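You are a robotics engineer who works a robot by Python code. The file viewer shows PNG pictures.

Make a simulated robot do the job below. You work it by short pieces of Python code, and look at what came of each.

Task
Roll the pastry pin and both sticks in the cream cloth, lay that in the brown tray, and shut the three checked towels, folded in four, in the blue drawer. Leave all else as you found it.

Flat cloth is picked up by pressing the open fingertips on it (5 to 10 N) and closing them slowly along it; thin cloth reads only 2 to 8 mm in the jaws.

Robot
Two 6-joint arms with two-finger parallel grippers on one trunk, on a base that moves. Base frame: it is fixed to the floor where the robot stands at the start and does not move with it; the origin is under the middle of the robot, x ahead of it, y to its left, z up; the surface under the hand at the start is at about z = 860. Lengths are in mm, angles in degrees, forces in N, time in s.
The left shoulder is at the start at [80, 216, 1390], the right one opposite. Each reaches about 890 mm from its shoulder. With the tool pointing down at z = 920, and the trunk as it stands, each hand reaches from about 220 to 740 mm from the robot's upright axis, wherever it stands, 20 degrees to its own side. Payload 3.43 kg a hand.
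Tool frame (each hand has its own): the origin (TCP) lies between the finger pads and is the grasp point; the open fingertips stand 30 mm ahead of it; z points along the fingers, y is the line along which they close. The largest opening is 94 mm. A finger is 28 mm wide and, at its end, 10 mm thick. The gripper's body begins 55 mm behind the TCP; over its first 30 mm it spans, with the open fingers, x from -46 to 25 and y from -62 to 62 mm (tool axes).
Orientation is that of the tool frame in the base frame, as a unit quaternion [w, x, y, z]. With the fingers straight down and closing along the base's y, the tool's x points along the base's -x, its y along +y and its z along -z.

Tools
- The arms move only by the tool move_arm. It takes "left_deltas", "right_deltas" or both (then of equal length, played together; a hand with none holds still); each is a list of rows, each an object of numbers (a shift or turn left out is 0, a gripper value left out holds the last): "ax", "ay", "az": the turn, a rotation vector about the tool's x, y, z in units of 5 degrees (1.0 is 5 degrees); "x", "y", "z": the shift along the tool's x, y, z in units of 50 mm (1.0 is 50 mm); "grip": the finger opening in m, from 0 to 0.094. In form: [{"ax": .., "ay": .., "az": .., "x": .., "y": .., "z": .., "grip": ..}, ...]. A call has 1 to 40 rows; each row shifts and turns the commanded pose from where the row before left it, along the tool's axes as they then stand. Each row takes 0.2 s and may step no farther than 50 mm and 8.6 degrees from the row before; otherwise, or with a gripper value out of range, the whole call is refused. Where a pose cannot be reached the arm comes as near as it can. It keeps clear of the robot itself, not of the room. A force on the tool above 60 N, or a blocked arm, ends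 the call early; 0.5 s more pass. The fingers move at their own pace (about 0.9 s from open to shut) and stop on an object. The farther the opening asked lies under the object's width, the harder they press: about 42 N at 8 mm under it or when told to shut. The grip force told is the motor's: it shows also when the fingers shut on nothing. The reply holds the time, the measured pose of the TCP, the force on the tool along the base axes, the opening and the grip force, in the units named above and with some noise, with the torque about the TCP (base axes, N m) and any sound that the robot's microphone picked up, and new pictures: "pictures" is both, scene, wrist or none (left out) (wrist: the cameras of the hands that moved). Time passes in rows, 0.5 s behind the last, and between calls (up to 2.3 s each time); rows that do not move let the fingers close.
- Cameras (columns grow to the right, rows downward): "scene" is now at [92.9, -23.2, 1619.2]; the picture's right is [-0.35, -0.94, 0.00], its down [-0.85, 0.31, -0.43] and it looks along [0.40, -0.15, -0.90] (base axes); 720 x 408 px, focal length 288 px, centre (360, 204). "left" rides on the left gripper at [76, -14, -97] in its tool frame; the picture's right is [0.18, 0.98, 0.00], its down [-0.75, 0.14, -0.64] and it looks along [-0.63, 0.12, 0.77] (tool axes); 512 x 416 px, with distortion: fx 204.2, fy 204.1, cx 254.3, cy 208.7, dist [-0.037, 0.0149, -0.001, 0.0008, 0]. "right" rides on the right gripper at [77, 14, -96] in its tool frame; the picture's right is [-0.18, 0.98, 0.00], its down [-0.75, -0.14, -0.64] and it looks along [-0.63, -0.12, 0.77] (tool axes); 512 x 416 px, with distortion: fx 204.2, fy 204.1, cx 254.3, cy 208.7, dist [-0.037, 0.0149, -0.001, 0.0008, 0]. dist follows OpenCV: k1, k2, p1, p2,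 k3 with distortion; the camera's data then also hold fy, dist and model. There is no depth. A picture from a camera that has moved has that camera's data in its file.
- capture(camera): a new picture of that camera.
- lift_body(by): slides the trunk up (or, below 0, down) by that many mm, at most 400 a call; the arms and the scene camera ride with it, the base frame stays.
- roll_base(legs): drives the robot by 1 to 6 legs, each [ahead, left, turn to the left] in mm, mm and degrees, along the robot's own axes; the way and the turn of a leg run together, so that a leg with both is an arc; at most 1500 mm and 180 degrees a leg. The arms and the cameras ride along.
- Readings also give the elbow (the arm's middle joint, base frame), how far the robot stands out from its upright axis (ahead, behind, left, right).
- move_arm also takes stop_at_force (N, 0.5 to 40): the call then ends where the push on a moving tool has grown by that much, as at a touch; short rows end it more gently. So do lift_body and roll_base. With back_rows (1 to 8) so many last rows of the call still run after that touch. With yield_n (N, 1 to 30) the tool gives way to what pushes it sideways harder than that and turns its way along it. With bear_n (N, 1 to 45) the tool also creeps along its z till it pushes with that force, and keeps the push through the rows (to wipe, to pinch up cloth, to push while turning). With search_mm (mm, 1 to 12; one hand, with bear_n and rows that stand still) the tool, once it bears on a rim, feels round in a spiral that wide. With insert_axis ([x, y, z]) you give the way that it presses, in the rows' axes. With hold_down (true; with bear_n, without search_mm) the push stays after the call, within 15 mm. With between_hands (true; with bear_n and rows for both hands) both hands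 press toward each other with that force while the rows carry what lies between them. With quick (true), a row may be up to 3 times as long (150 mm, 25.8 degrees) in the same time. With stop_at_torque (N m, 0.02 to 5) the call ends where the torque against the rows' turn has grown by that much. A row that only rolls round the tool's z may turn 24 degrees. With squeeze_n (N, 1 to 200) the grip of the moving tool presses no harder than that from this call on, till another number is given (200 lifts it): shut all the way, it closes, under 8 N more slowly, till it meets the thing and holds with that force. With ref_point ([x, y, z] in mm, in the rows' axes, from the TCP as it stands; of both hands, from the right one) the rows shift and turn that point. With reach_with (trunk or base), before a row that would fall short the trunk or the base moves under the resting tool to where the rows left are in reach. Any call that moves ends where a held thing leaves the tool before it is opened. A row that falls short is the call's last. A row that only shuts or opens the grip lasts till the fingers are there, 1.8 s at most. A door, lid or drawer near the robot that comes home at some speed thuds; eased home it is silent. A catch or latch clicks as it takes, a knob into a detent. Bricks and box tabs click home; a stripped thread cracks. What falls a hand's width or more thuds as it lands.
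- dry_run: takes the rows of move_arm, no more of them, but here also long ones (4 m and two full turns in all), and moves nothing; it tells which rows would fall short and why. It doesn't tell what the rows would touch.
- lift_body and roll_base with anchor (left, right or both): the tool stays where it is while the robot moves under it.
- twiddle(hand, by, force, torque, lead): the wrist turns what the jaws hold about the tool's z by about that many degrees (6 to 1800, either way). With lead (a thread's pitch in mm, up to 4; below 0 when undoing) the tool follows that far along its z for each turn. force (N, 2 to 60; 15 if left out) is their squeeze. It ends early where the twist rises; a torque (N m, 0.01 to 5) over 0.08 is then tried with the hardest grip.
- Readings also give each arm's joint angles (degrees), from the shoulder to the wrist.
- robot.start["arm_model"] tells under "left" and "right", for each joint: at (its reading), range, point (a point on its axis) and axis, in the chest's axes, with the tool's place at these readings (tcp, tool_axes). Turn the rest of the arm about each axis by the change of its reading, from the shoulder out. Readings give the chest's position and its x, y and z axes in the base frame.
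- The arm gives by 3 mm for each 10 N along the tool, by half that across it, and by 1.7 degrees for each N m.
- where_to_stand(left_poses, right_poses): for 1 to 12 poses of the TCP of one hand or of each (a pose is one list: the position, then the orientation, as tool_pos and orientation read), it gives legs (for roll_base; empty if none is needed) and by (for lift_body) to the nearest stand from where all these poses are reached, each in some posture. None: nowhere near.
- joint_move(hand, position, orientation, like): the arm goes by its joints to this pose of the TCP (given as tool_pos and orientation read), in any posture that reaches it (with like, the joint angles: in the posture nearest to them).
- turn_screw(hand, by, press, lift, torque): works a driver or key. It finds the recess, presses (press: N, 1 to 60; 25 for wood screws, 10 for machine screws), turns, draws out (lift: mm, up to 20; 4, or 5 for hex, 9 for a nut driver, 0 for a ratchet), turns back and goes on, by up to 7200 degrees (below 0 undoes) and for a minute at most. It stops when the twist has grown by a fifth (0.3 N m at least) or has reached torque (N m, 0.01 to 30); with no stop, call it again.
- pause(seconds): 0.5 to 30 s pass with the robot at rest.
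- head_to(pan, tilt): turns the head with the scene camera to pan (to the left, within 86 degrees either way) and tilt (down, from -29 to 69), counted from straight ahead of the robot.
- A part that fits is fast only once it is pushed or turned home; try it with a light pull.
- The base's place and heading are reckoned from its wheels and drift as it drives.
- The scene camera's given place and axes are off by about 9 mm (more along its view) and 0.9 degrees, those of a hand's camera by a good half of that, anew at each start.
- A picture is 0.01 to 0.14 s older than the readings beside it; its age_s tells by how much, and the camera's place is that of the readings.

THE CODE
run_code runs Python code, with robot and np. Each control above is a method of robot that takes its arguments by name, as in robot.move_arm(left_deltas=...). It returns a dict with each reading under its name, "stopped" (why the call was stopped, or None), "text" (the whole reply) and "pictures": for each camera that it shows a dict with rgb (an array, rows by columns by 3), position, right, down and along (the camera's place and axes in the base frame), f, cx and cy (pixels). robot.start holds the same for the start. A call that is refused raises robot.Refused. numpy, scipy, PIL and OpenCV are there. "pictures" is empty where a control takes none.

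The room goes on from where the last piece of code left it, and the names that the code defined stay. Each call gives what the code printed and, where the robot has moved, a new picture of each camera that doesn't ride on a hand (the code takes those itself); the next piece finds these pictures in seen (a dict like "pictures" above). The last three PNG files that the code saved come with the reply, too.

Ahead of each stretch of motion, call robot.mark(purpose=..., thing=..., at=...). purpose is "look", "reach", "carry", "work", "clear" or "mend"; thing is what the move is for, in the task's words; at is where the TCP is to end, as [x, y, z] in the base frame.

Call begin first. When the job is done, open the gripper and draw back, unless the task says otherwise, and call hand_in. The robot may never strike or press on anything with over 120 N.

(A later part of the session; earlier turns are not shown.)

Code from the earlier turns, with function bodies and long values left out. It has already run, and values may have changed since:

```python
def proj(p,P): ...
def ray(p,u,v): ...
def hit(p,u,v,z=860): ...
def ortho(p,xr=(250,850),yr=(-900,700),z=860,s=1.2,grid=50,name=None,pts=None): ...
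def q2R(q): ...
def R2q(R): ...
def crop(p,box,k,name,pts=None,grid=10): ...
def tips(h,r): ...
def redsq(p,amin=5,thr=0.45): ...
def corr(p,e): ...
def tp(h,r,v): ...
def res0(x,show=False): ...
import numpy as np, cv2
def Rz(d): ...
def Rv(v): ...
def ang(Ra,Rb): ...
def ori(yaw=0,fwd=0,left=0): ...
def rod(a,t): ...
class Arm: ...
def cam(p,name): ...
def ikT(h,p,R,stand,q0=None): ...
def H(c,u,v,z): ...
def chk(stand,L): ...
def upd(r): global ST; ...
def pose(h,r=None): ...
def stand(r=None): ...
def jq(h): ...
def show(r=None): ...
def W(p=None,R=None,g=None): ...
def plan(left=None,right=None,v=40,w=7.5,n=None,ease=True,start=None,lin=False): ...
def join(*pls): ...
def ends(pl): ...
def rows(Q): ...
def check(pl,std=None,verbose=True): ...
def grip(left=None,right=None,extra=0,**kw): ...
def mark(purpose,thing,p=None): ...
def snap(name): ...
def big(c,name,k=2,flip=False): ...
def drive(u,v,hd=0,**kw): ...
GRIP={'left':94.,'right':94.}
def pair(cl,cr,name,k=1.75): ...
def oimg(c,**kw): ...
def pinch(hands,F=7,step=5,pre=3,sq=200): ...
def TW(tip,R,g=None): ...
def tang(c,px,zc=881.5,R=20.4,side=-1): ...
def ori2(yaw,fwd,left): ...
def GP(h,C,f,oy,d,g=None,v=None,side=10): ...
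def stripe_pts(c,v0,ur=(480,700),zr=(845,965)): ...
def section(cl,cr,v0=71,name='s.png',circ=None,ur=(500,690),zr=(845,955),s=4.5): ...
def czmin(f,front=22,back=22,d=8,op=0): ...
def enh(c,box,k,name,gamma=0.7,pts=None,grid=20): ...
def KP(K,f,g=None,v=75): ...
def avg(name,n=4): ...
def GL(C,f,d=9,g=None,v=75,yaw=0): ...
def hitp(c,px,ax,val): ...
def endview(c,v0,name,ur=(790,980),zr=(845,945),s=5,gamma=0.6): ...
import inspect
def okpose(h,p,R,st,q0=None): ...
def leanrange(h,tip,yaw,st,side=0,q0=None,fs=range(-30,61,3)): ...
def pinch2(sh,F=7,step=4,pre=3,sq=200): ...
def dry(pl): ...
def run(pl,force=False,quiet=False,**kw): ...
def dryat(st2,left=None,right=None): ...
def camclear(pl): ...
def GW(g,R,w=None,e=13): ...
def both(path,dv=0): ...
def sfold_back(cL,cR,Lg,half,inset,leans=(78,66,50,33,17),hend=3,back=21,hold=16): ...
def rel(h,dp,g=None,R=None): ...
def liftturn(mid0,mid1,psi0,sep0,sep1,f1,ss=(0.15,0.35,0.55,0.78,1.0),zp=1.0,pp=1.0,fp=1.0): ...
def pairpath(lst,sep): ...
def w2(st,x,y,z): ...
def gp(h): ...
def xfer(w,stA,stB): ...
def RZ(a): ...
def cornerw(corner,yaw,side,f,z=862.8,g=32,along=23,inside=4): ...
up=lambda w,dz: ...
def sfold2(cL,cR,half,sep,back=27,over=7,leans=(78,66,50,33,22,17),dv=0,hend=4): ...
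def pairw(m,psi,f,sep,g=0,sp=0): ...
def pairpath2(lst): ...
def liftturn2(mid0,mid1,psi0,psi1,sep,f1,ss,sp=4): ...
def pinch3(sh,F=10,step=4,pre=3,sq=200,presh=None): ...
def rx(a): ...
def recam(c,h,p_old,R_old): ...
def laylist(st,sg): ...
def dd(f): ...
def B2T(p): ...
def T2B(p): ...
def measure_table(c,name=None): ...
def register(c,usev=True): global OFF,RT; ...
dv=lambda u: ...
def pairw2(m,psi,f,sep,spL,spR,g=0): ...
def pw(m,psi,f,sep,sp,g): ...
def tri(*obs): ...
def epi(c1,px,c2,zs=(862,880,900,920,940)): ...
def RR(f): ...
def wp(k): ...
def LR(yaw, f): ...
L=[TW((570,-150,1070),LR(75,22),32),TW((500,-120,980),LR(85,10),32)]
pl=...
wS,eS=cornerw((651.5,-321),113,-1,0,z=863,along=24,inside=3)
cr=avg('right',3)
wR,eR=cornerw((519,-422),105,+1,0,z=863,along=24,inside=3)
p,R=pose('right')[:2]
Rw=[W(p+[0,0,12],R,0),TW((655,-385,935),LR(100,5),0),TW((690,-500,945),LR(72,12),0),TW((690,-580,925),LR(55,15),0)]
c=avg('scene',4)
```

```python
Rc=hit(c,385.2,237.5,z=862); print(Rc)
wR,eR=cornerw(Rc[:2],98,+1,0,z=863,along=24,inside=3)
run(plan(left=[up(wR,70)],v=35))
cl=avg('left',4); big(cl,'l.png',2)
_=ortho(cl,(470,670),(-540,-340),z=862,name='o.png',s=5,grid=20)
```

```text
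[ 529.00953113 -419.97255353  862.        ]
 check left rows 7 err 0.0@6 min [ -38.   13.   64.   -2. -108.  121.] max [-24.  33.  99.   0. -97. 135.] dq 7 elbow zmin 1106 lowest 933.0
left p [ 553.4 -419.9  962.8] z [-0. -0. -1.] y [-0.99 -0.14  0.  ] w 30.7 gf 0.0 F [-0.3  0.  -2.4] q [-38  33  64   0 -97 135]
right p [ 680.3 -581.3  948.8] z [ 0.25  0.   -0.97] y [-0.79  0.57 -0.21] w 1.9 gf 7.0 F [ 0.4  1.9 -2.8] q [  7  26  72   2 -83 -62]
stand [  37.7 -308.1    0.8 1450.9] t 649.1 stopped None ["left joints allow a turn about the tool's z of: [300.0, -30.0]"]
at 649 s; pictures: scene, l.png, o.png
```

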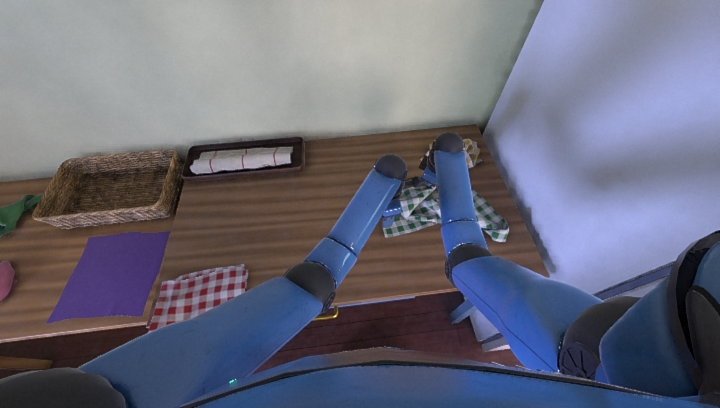

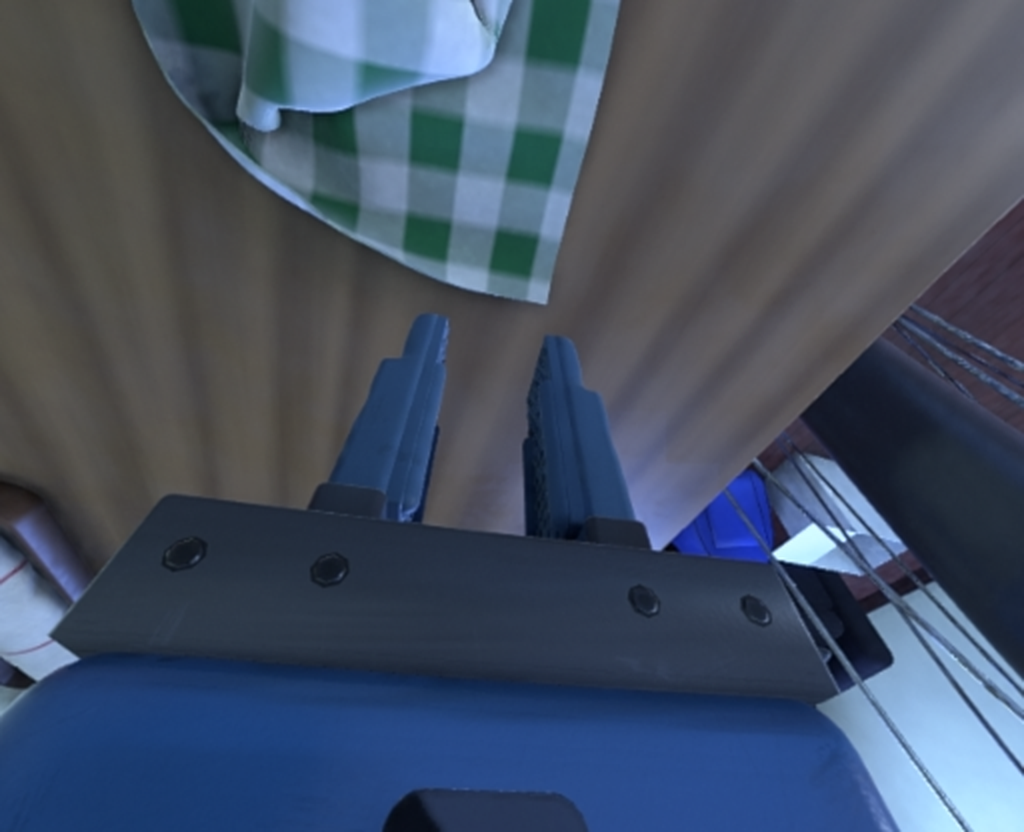

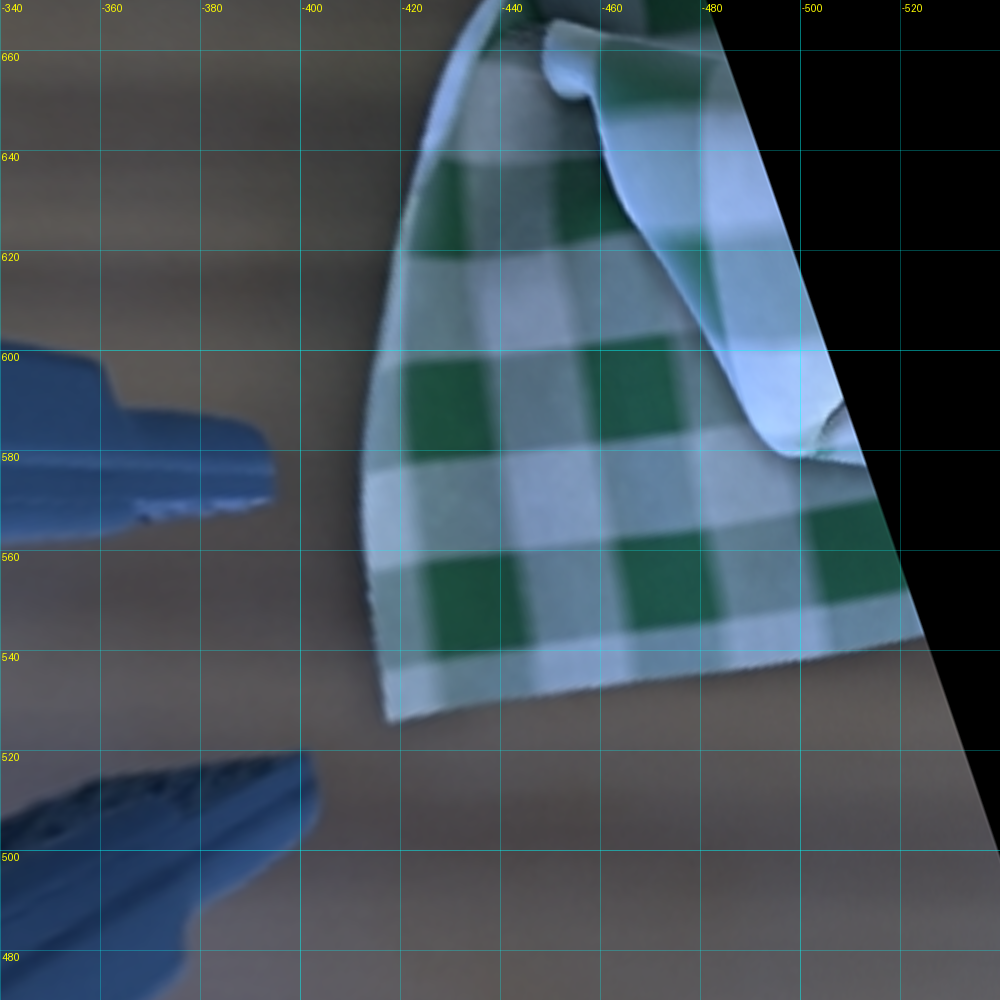

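```python
wR,eR=cornerw((526.5,-418),98,+1,0,z=863,along=24,inside=4)
run(plan(left=[up(wR,25),wR],v=22),quiet=True)
pinch3({'left':-12*eR},F=8)
cl=avg('left',3); cr=avg('right',3); pair(cl,cr,'p.png')
```

```text
left p [ 562.5 -417.8  891.3] z [ 0.   -0.01 -1.  ] y [-0.99 -0.14 -0.  ] w 1.9 gf 0.6 F [-3.1 -2.6  7.5] q [-37  37  44   0 -81 134]
right p [ 679.6 -581.1  949.4] z [ 0.25 -0.   -0.97] y [-0.79  0.57 -0.21] w 1.9 gf 7.0 F [ 0.   1.3 -3.6] q [  7  26  72   2 -83 -62]
stand [  36.4 -307.9    0.8 1450.9] t 652.7 stopped None ["left joints allow a turn about the tool's z of: [300.0, -30.0]"]
at 653 s; pictures: scene, p.png
```

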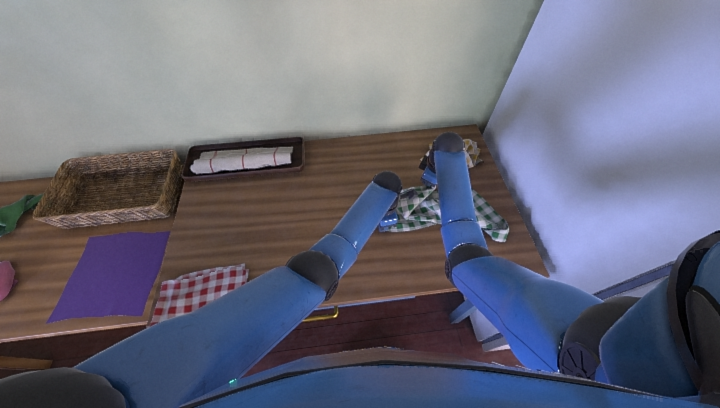

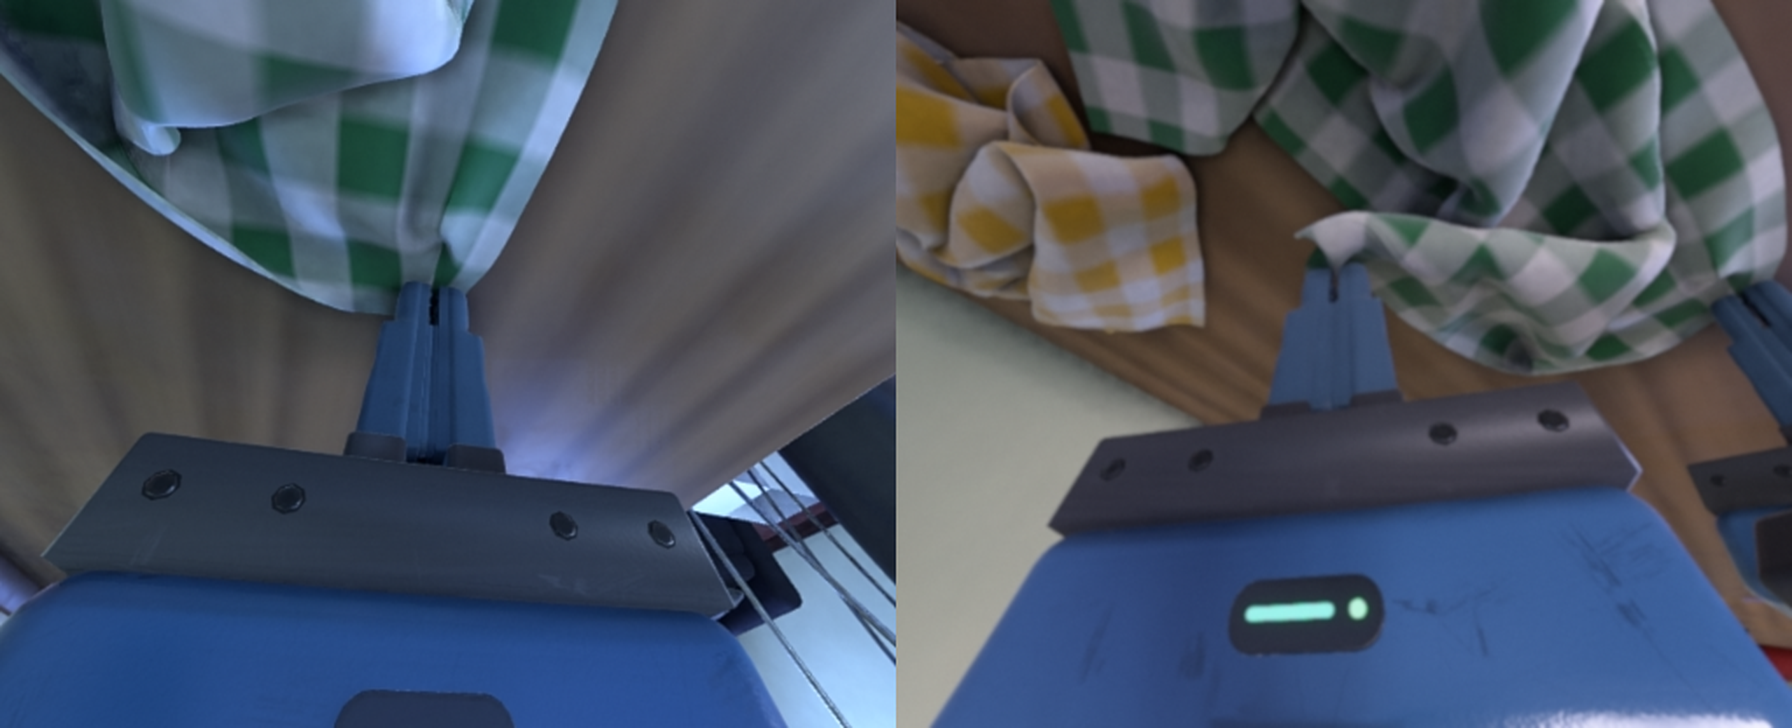

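```python
r=upd(robot.move_arm(left_deltas=[{'grip':0.0},{'x':0.0},{'x':0.0}],squeeze_n=35)); show()
print(r['text'][:1500])
```

```text
left p [ 563.4 -418.   891.4] z [ 0. -0. -1.] y [-0.99 -0.14  0.  ] w 0.0 gf 32.6 F [-2.7 -1.7  8.3] q [-37  37  43   0 -80 134]
right p [ 679.6 -580.9  949.5] z [ 0.25 -0.   -0.97] y [-0.79  0.57 -0.21] w 1.9 gf 7.2 F [ 0.1  1.2 -3.7] q [  7  26  72   2 -83 -62]
stand [  36.2 -307.5    0.8 1450.9] t 653.6 stopped None ["left joints allow a turn about the tool's z of: [300.0, -30.0]"]
clock: 653.6
left_tool_pos: [628.7, -337.9, 891.4]
left_orientation: [0.001, 0.789, -0.615, 0.001]
left_ft_force: [-2.5, -2.0, 8.3]
left_mean force: [-2.97, -2.09, 8.29]
left_moment: [0.31, -0.09, 0.11]
left_width: 0.0
left_gripper_force: 32.6
left_joint angles: [-36.8, 37.2, 0.0, 43.3, 0.1, -80.5, 133.9]
left_elbow: [363.0, -185.0, 1185.0]
right_tool_pos: [761.9, -487.2, 949.5]
right_orientation: [0.116, -0.506, 0.853, -0.053]
right_ft_force: [0.0, 1.2, -3.7]
right_mean force: [-0.08, 1.27, -3.63]
right_moment: [-0.13, 0.04, 0.11]
right_width: 1.9
right_gripper_force: 7.2
right_joint angles: [7.4, 26.0, 0.0, 71.7, 1.7, -83.2, -61.6]
right_elbow: [392.0, -491.0, 1142.0]
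left joints allow a turn about the tool's z of: [300.0, -30.0]
trunk travel left (down, up): [-782.0, 58.0]
robot x, y, heading: [91.1, -283.9, 6.6]
stands out: [680.0, 400.0, 350.0, 360.0]
chest position: [92.7, -285.2, 1450.9]
chest axes: [[0.9926, 0.1218, 0.0008], [-0.1218, 0.9926, -0.0002], [-0.0008, 0.0001, 1.0]]
head pan, tilt: [-8.1, 57.1]
at 654 s; pictures: scene
```

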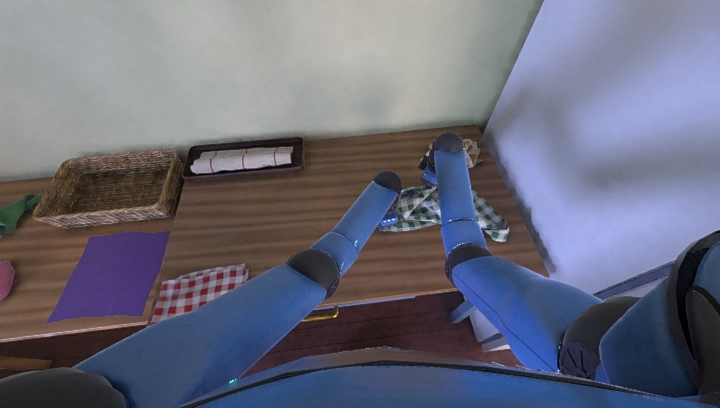

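```python
mark('work','green checked towel',(563,-418,920))
p,R=pose('left')[:2]
run(plan(left=[W(p+[0,0,4],R,0),W(p+[0,3,28],R,0)],v=12))
cl=avg('left',3); cr=avg('right',3); pair(cl,cr,'p.png')
```

```text
check left rows 4 err 0.0@1 min [-37.  35.  43.   0. -87. 134.] max [-36.  37.  52.   0. -80. 134.] dq 3 elbow zmin 1176 lowest 861.4
left p [ 562.9 -413.8  915.2] z [ 0. -0. -1.] y [-0.99 -0.14  0.  ] w 0.0 gf 32.6 F [-1.  -0.2 -2.5] q [-36  35  52   0 -87 134]
right p [ 680.5 -581.2  948.9] z [ 0.25  0.   -0.97] y [-0.79  0.57 -0.21] w 1.9 gf 6.8 F [ 0.2  1.6 -3.3] q [  7  26  72   2 -83 -62]
stand [  37.8 -307.9    0.8 1450.9] t 654.7 stopped None ["left joints allow a turn about the tool's z of: [300.0, -30.0]"]
at 655 s; pictures: scene, p.png
```

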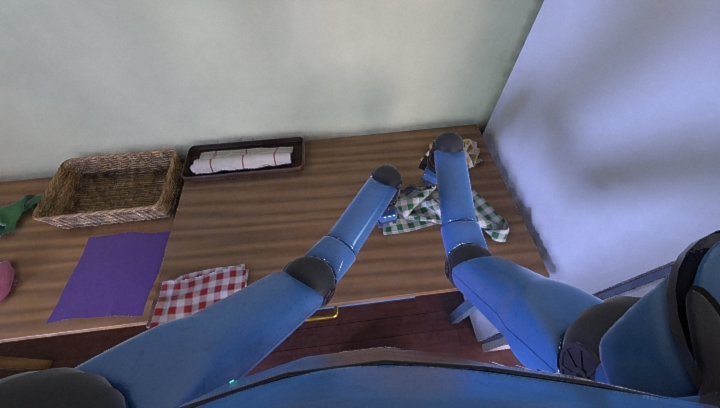

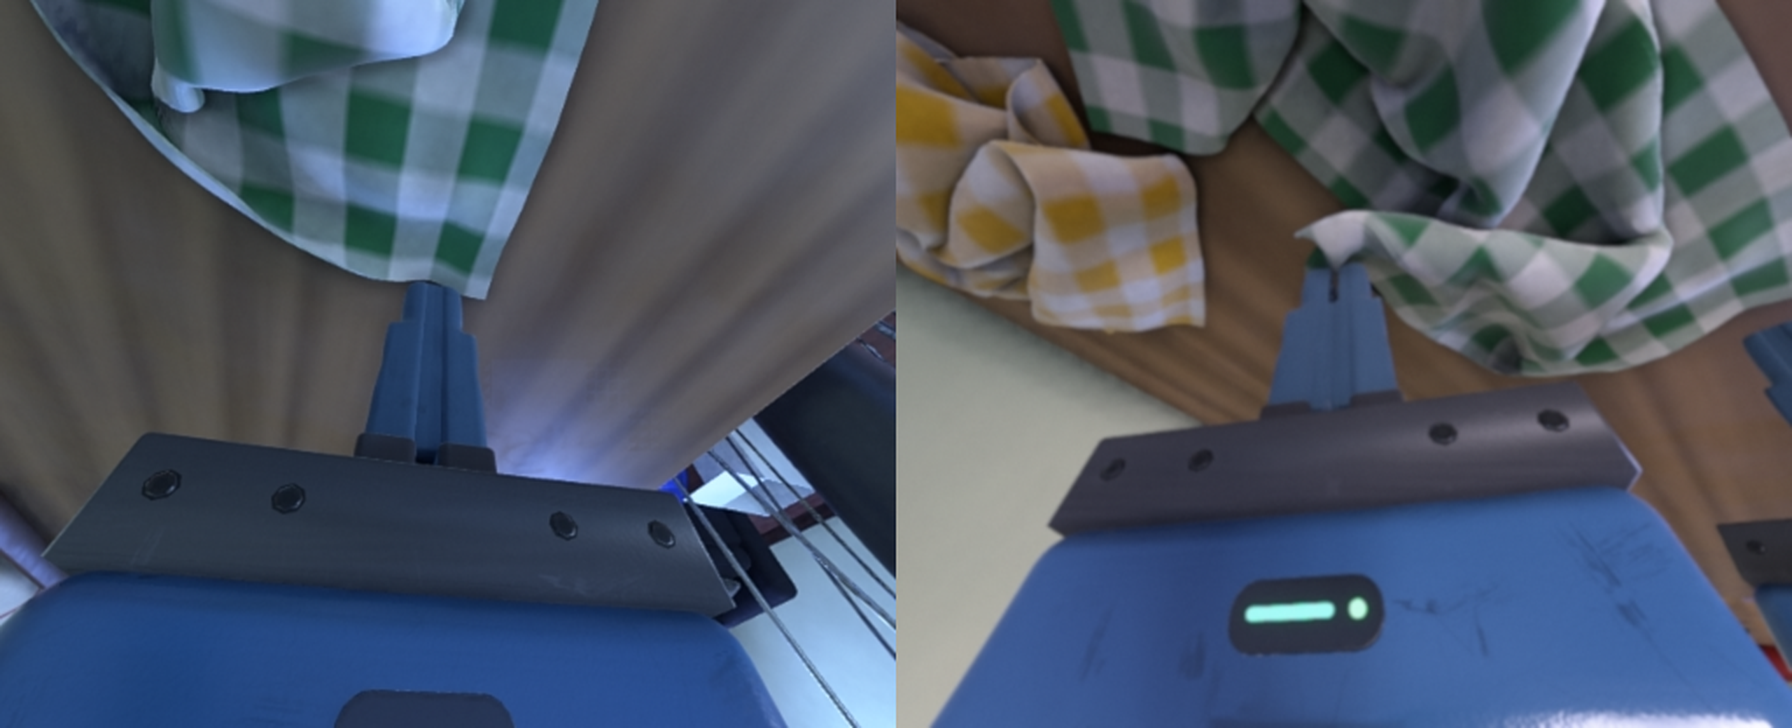

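```python
_=ortho(cl,(490,650),(-500,-360),z=862,name='o.png',s=6,grid=20)
def pinch4(sh,F=8,step=4,pre=3,sq=200,last=13):
    a={}
    n=max(int(np.ceil((GRIP[h]-last)/step)) for h in sh)
    for h,s in sh.items():
        R=pose(h)[1]; d=R.T@np.array(s,float); g0=GRIP[h]
        gs=np.linspace(g0,last,n+1); rws=[{'x':0.0}]*pre
        for i in range(n):
            k=(gs[i]-gs[i+1])/(g0-last)*0.85
            rws.append({'grip':float(gs[i+1])/1000,'x':float(d[0]*k/50),'y':float(d[1]*k/50)})
        rws+=[{'grip':0.0},{'x':0.0}]
        a[h+'_deltas']=rws; GRIP[h]=0
    r=upd(robot.move_arm(**a,bear_n=F,squeeze_n=sq)); show(); return r
```

```text
at 655 s; pictures: o.png
```

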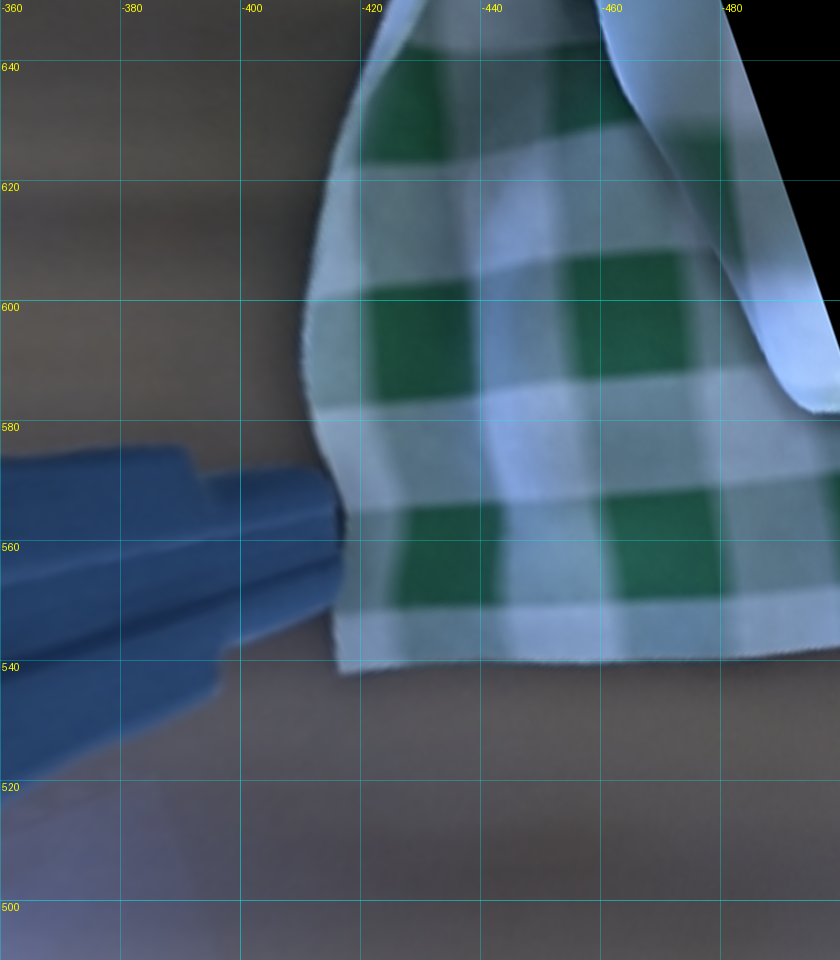

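```python
wR,eR=cornerw((538.5,-417),94,+1,0,z=863,along=24,inside=5)
mark('mend','green checked towel',wR[0])
run(plan(left=[up(wR,22),up(wR,18),wR],v=8),quiet=True)
show()
pinch4({'left':-12*eR},F=8)
cl=avg('left',3); cr=avg('right',3); pair(cl,cr,'p.png')
```

```text
left p [ 562.6 -420.2  892.5] z [-0.  0. -1.] y [-1.   -0.07  0.  ] w 31.9 gf 0.1 F [-0.6  0.2  0.5] q [-37  37  44   0 -81 130]
right p [ 680.3 -581.2  948.9] z [ 0.25  0.   -0.97] y [-0.79  0.57 -0.21] w 1.9 gf 7.3 F [ 0.2  1.6 -3.4] q [  7  26  72   2 -83 -62]
stand [  37.6 -307.9    0.8 1450.9] t 656.4 stopped None ["left joints allow a turn about the tool's z of: [300.0, -40.0]"]
left p [ 573.2 -420.8  891.3] z [ 0.01 -0.   -1.  ] y [-1.   -0.07 -0.01] w 2.4 gf 41.7 F [-2.2 -0.6  5.6] q [-36  40  38   0 -78 130]
right p [ 679.7 -580.9  949.4] z [ 0.25 -0.   -0.97] y [-0.79  0.57 -0.21] w 1.9 gf 7.1 F [ 0.9  2.4 -2.9] q [  7  26  72   2 -83 -62]
stand [  36.5 -307.5    0.8 1450.9] t 659.3 stopped None ["left joints allow a turn about the tool's z of: [300.0, -40.0]"]
at 659 s; pictures: scene, p.png
```

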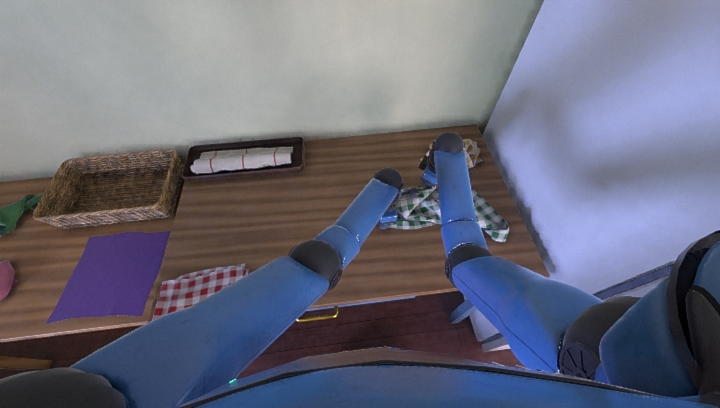

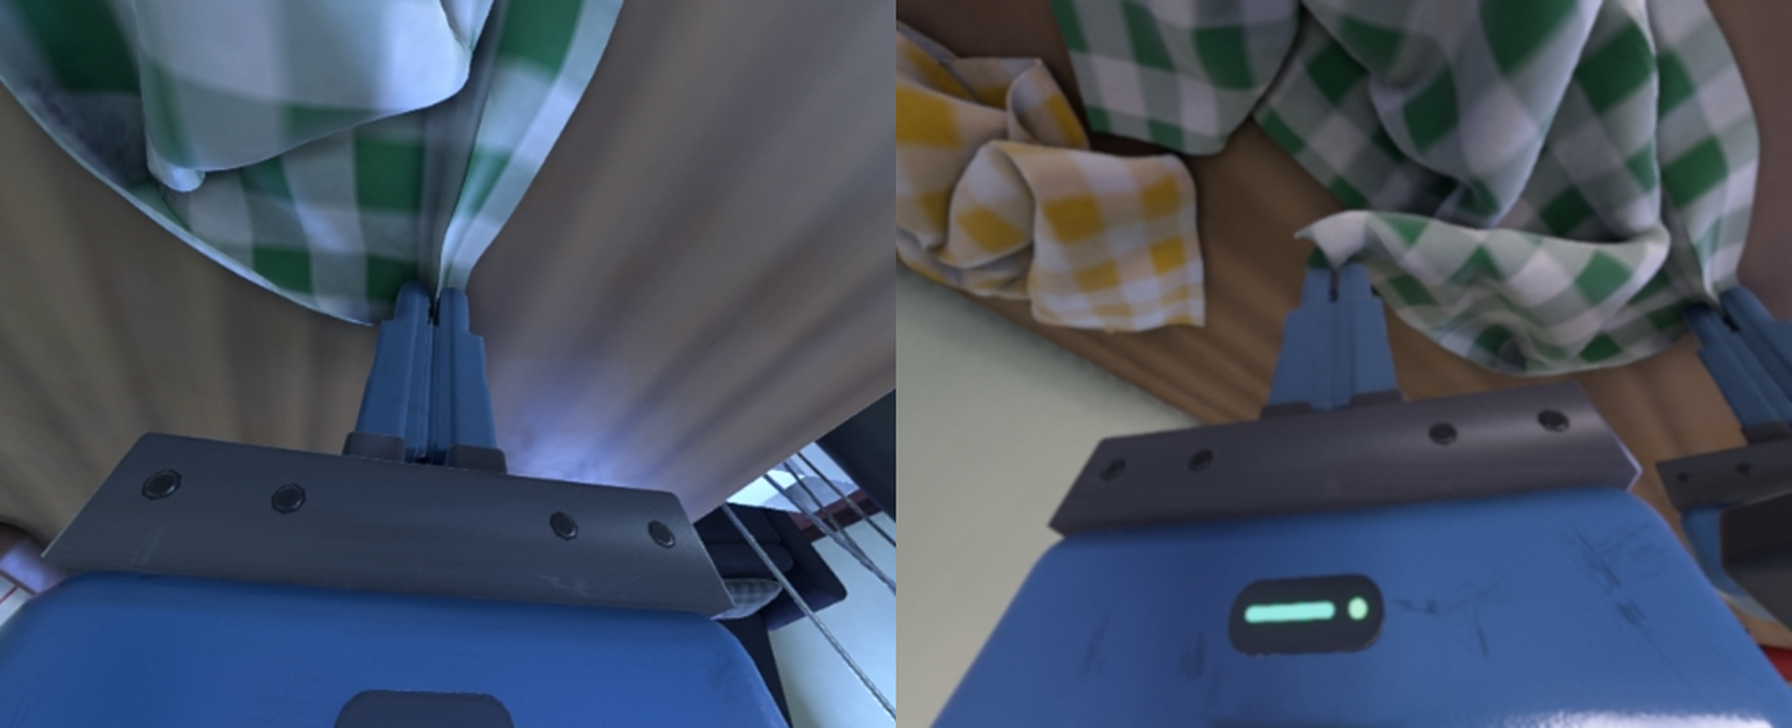

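```python
mark('work','green checked towel',(750,-310,1385))
lst=[((655,-460,1000),26,22,200),((700,-390,1170),12,52,205),((745,-325,1340),0,78,208),((750,-315,1385),-4,85,208)]
Lw,Rw=pairpath2(lst)
pL,RL=pose('left')[:2]; pR,RR_=pose('right')[:2]
pl=plan(left=[W(pL+[0,0,15],RL,0)]+Lw,right=[W(pR+[0,0,6],RR_,0)]+Rw,v=32,w=7.5)
print(len(pl['left']))
run(pl)
c=avg('scene',4); big(c,'s.png',2)
cl=avg('left',3); cr=avg('right',3); pair(cl,cr,'p.png')
```

```text
31
 check left rows 30 err 0.0@1 min [-38.  26.  38. -33. -98.   6.] max [-15.  40. 116.  -0. -64. 130.] dq 8 elbow zmin 1143 lowest 861.2
 check right rows 30 err 0.2@13 min [-16.  23.  72. -23. -92. -62.] max [  8.  31. 119.  14. -67.  11.] dq 5 elbow zmin 1131 lowest 916.4
left p [ 730.3 -208.7 1397.1] z [ 0.99 -0.07 -0.09] y [0.07 1.   0.  ] w 2.4 gf 41.8 F [ 0.5  0.5 -5.2] q [-15  33 116 -11 -64   6]
right p [ 717.4 -417.8 1400.4] z [ 0.99 -0.07 -0.09] y [ 0.07  1.   -0.  ] w 1.9 gf 6.9 F [-0.5 -1.1 -8.1] q [-16  32 119 -23 -68  11]
stand [  37.7 -307.7    0.8 1450.9] t 665.8 stopped None ["left joints allow a turn about the tool's z of: [170.0, -160.0]", "right joints allow a turn about the tool's z of: [160.0, -180.0]"]
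at 666 s; pictures: scene, s.png, p.png
```

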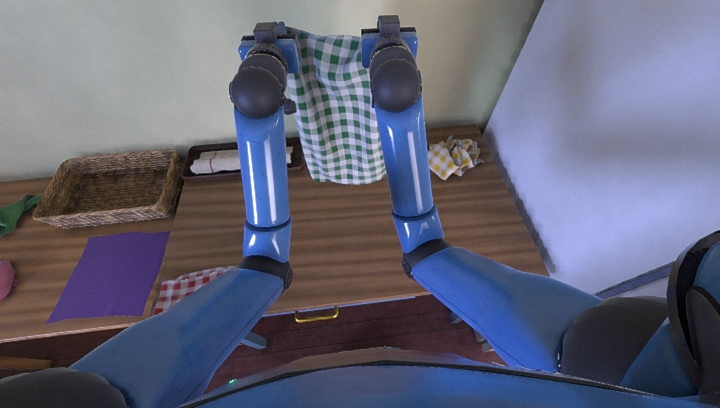

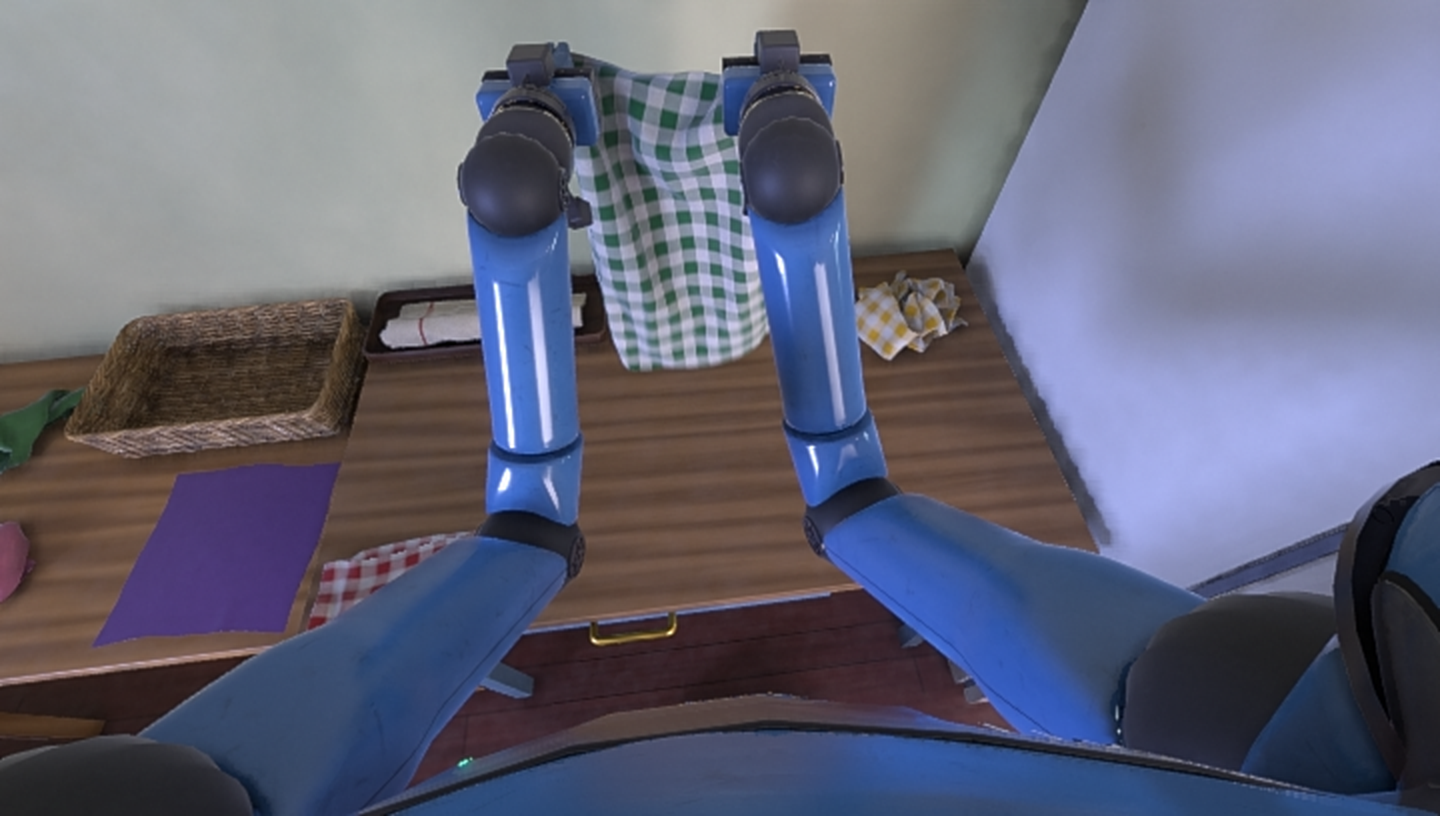

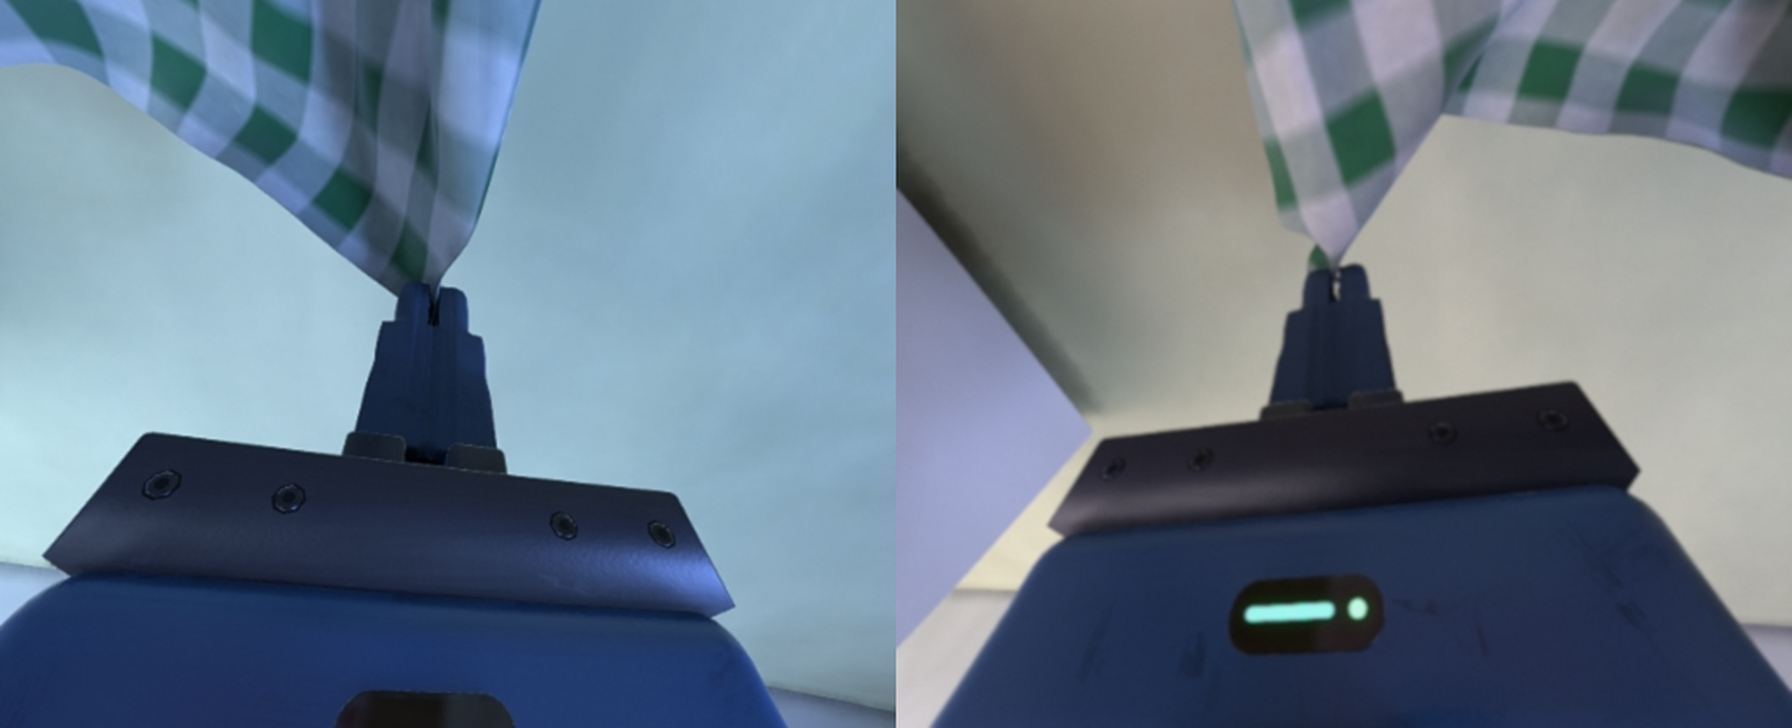

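```python
c=avg('scene',8)
_=enh(c,(270,15,400,195),6.5,'e.png',gamma=0.8)
for px in [(314,183),(330,184.5),(350,183),(368,178),(383,168)]:
    print(px, hitp(c,*px,np.array([752,-315,0.]),np.array([1,-0.07,0.])) if False else None)
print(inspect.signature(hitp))
```

```text
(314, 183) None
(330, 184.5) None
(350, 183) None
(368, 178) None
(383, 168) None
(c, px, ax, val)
at 669 s; pictures: e.png
```

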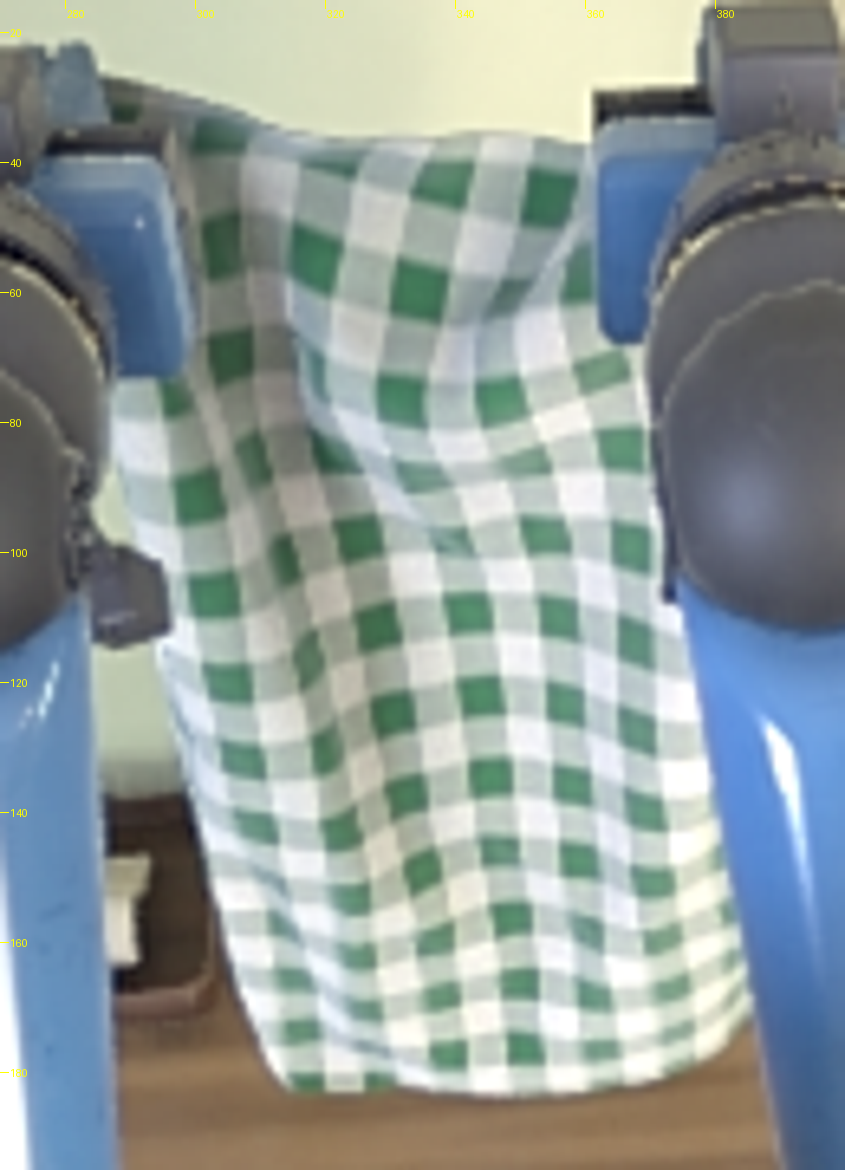

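```python
sepG=256; psi=-5
def vv(u): return -315+np.tan(np.radians(-psi))*(750-u)
Lw,Rw=pairpath2([((750,-315,1380),psi,85,sepG)])
run(plan(left=Lw,right=Rw,v=8),quiet=True)
c=avg('scene',4)
_=enh(c,(250,10,420,205),5.5,'e.png',gamma=0.8)
cl=avg('left',2); cr=avg('right',2); pair(cl,cr,'p.png'); show()
```

```text
left p [ 732.9 -185.9 1395.4] z [ 0.99 -0.08 -0.09] y [ 0.08  1.   -0.  ] w 2.4 gf 42.4 F [ 0.8 -1.4 -2.1] q [-11  32 116  -6 -63   3]
right p [ 710.  -440.1 1395.1] z [ 0.99 -0.09 -0.09] y [0.09 1.   0.01] w 1.9 gf 7.4 F [-2.   0.1 -6.2] q [-14  30 121 -21 -68  10]
stand [  37.7 -307.8    0.8 1450.9] t 670.3 stopped None ["left joints allow a turn about the tool's z of: [170.0, -170.0]", "right joints allow a turn about the tool's z of: [160.0, -180.0]"]
at 671 s; pictures: scene, e.png, p.png
```

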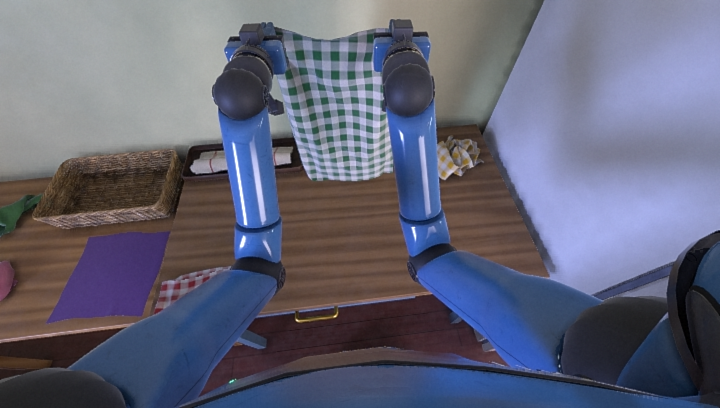

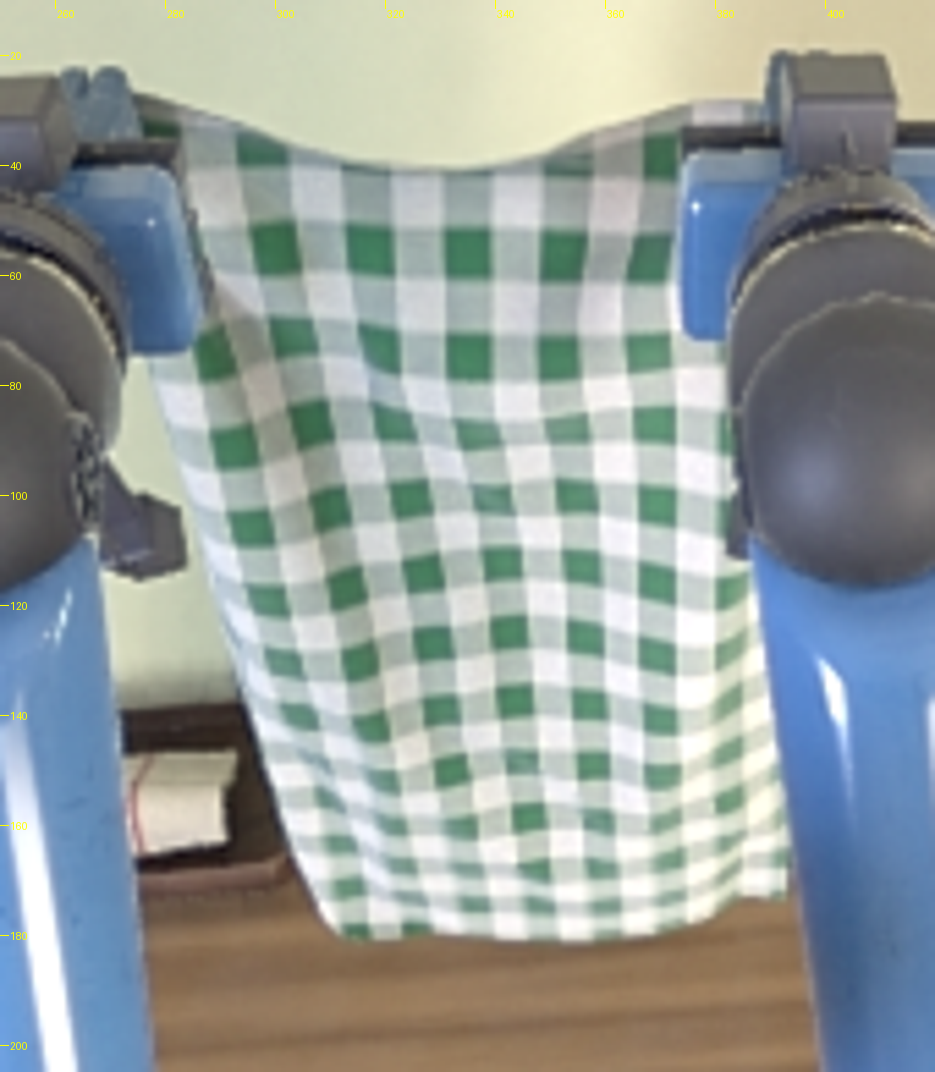

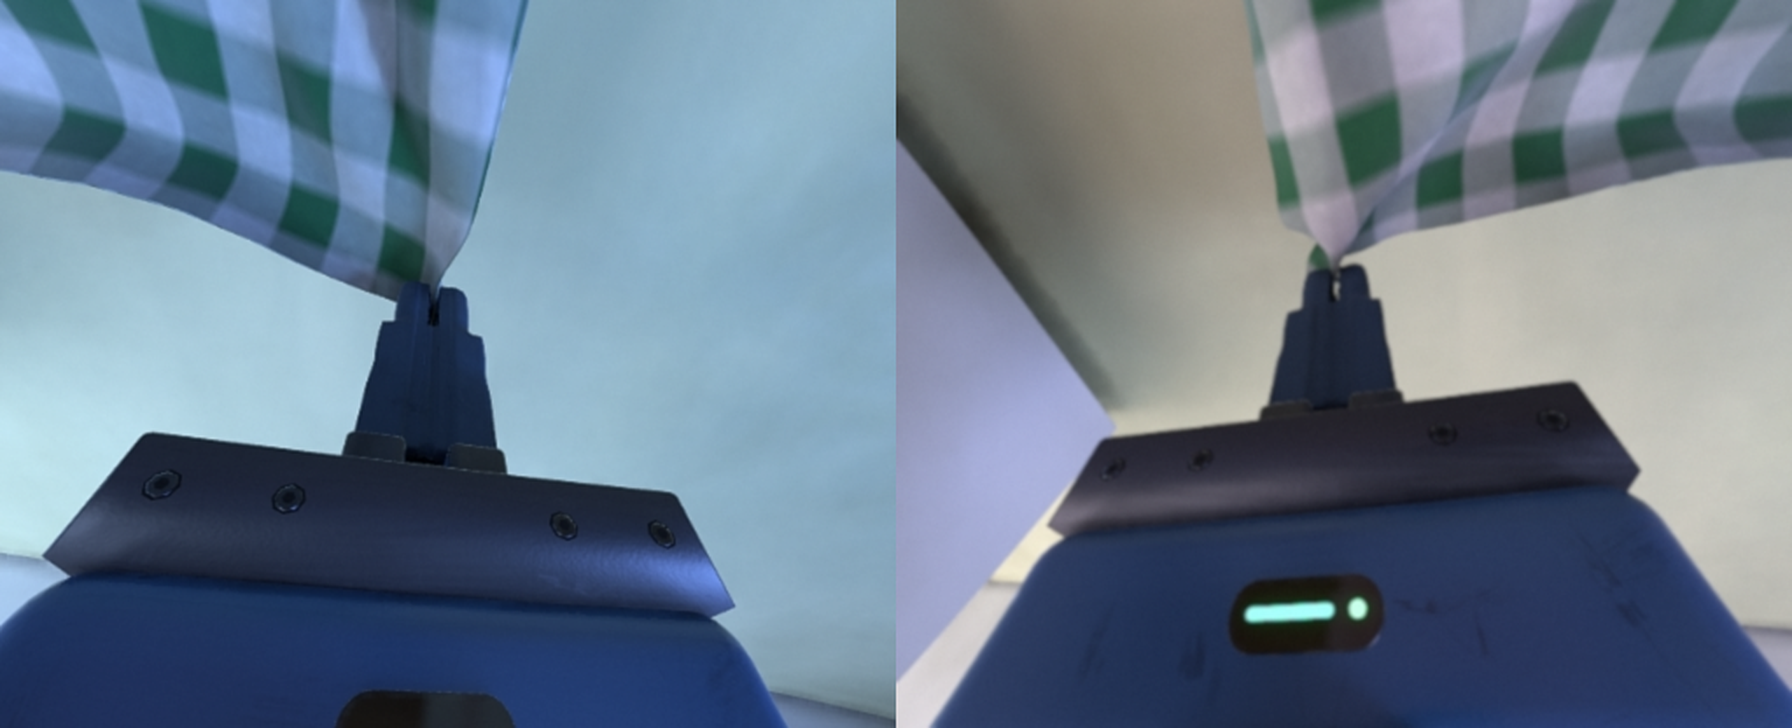

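```python
sepG=264
lst=[((u,vv(u),z),psi,f,sepG) for u,z,f in [(733,1350,85),(680,1315,84),(590,1238,80),(477,1122,74)]]
Lw,Rw=pairpath2(lst)
mark('work','green checked towel',(477,vv(477),1122))
pl=plan(left=Lw,right=Rw,v=24)
run(pl)
c=avg('scene',6); big(c,'s.png',2)
_=ortho(c,(400,850),(-600,-50),z=862,name='o.png',s=2.5,grid=50)
```

```text
check left rows 18 err 0.2@1 min [-19. -30. 116. -20. -63.   3.] max [-11.  32. 142.  -6. -39.  19.] dq 4 elbow zmin 1087 lowest 1073.4
 check right rows 18 err 0.2@1 min [-43. -28. 121. -56. -68.  10.] max [-14.  30. 142. -21. -60.  53.] dq 5 elbow zmin 1087 lowest 1073.4
left p [ 462.2 -155.6 1143.9] z [ 0.96 -0.08 -0.28] y [0.09 1.   0.  ] w 2.4 gf 41.5 F [ 0.5  2.  -0.2] q [-18 -30 142 -19 -39  18]
right p [ 440.9 -421.4 1142.2] z [ 0.96 -0.08 -0.27] y [ 0.09  1.   -0.  ] w 1.9 gf 6.5 F [ 0.9 -0.1 -6.8] q [-43 -28 140 -56 -61  53]
stand [  37.6 -307.8    0.8 1450.9] t 675.1 stopped None ["left joints allow a turn about the tool's z of: [190.0, -150.0]", "right joints allow a turn about the tool's z of: [120.0, -220.0]"]
at 675 s; pictures: scene, s.png, o.png
```

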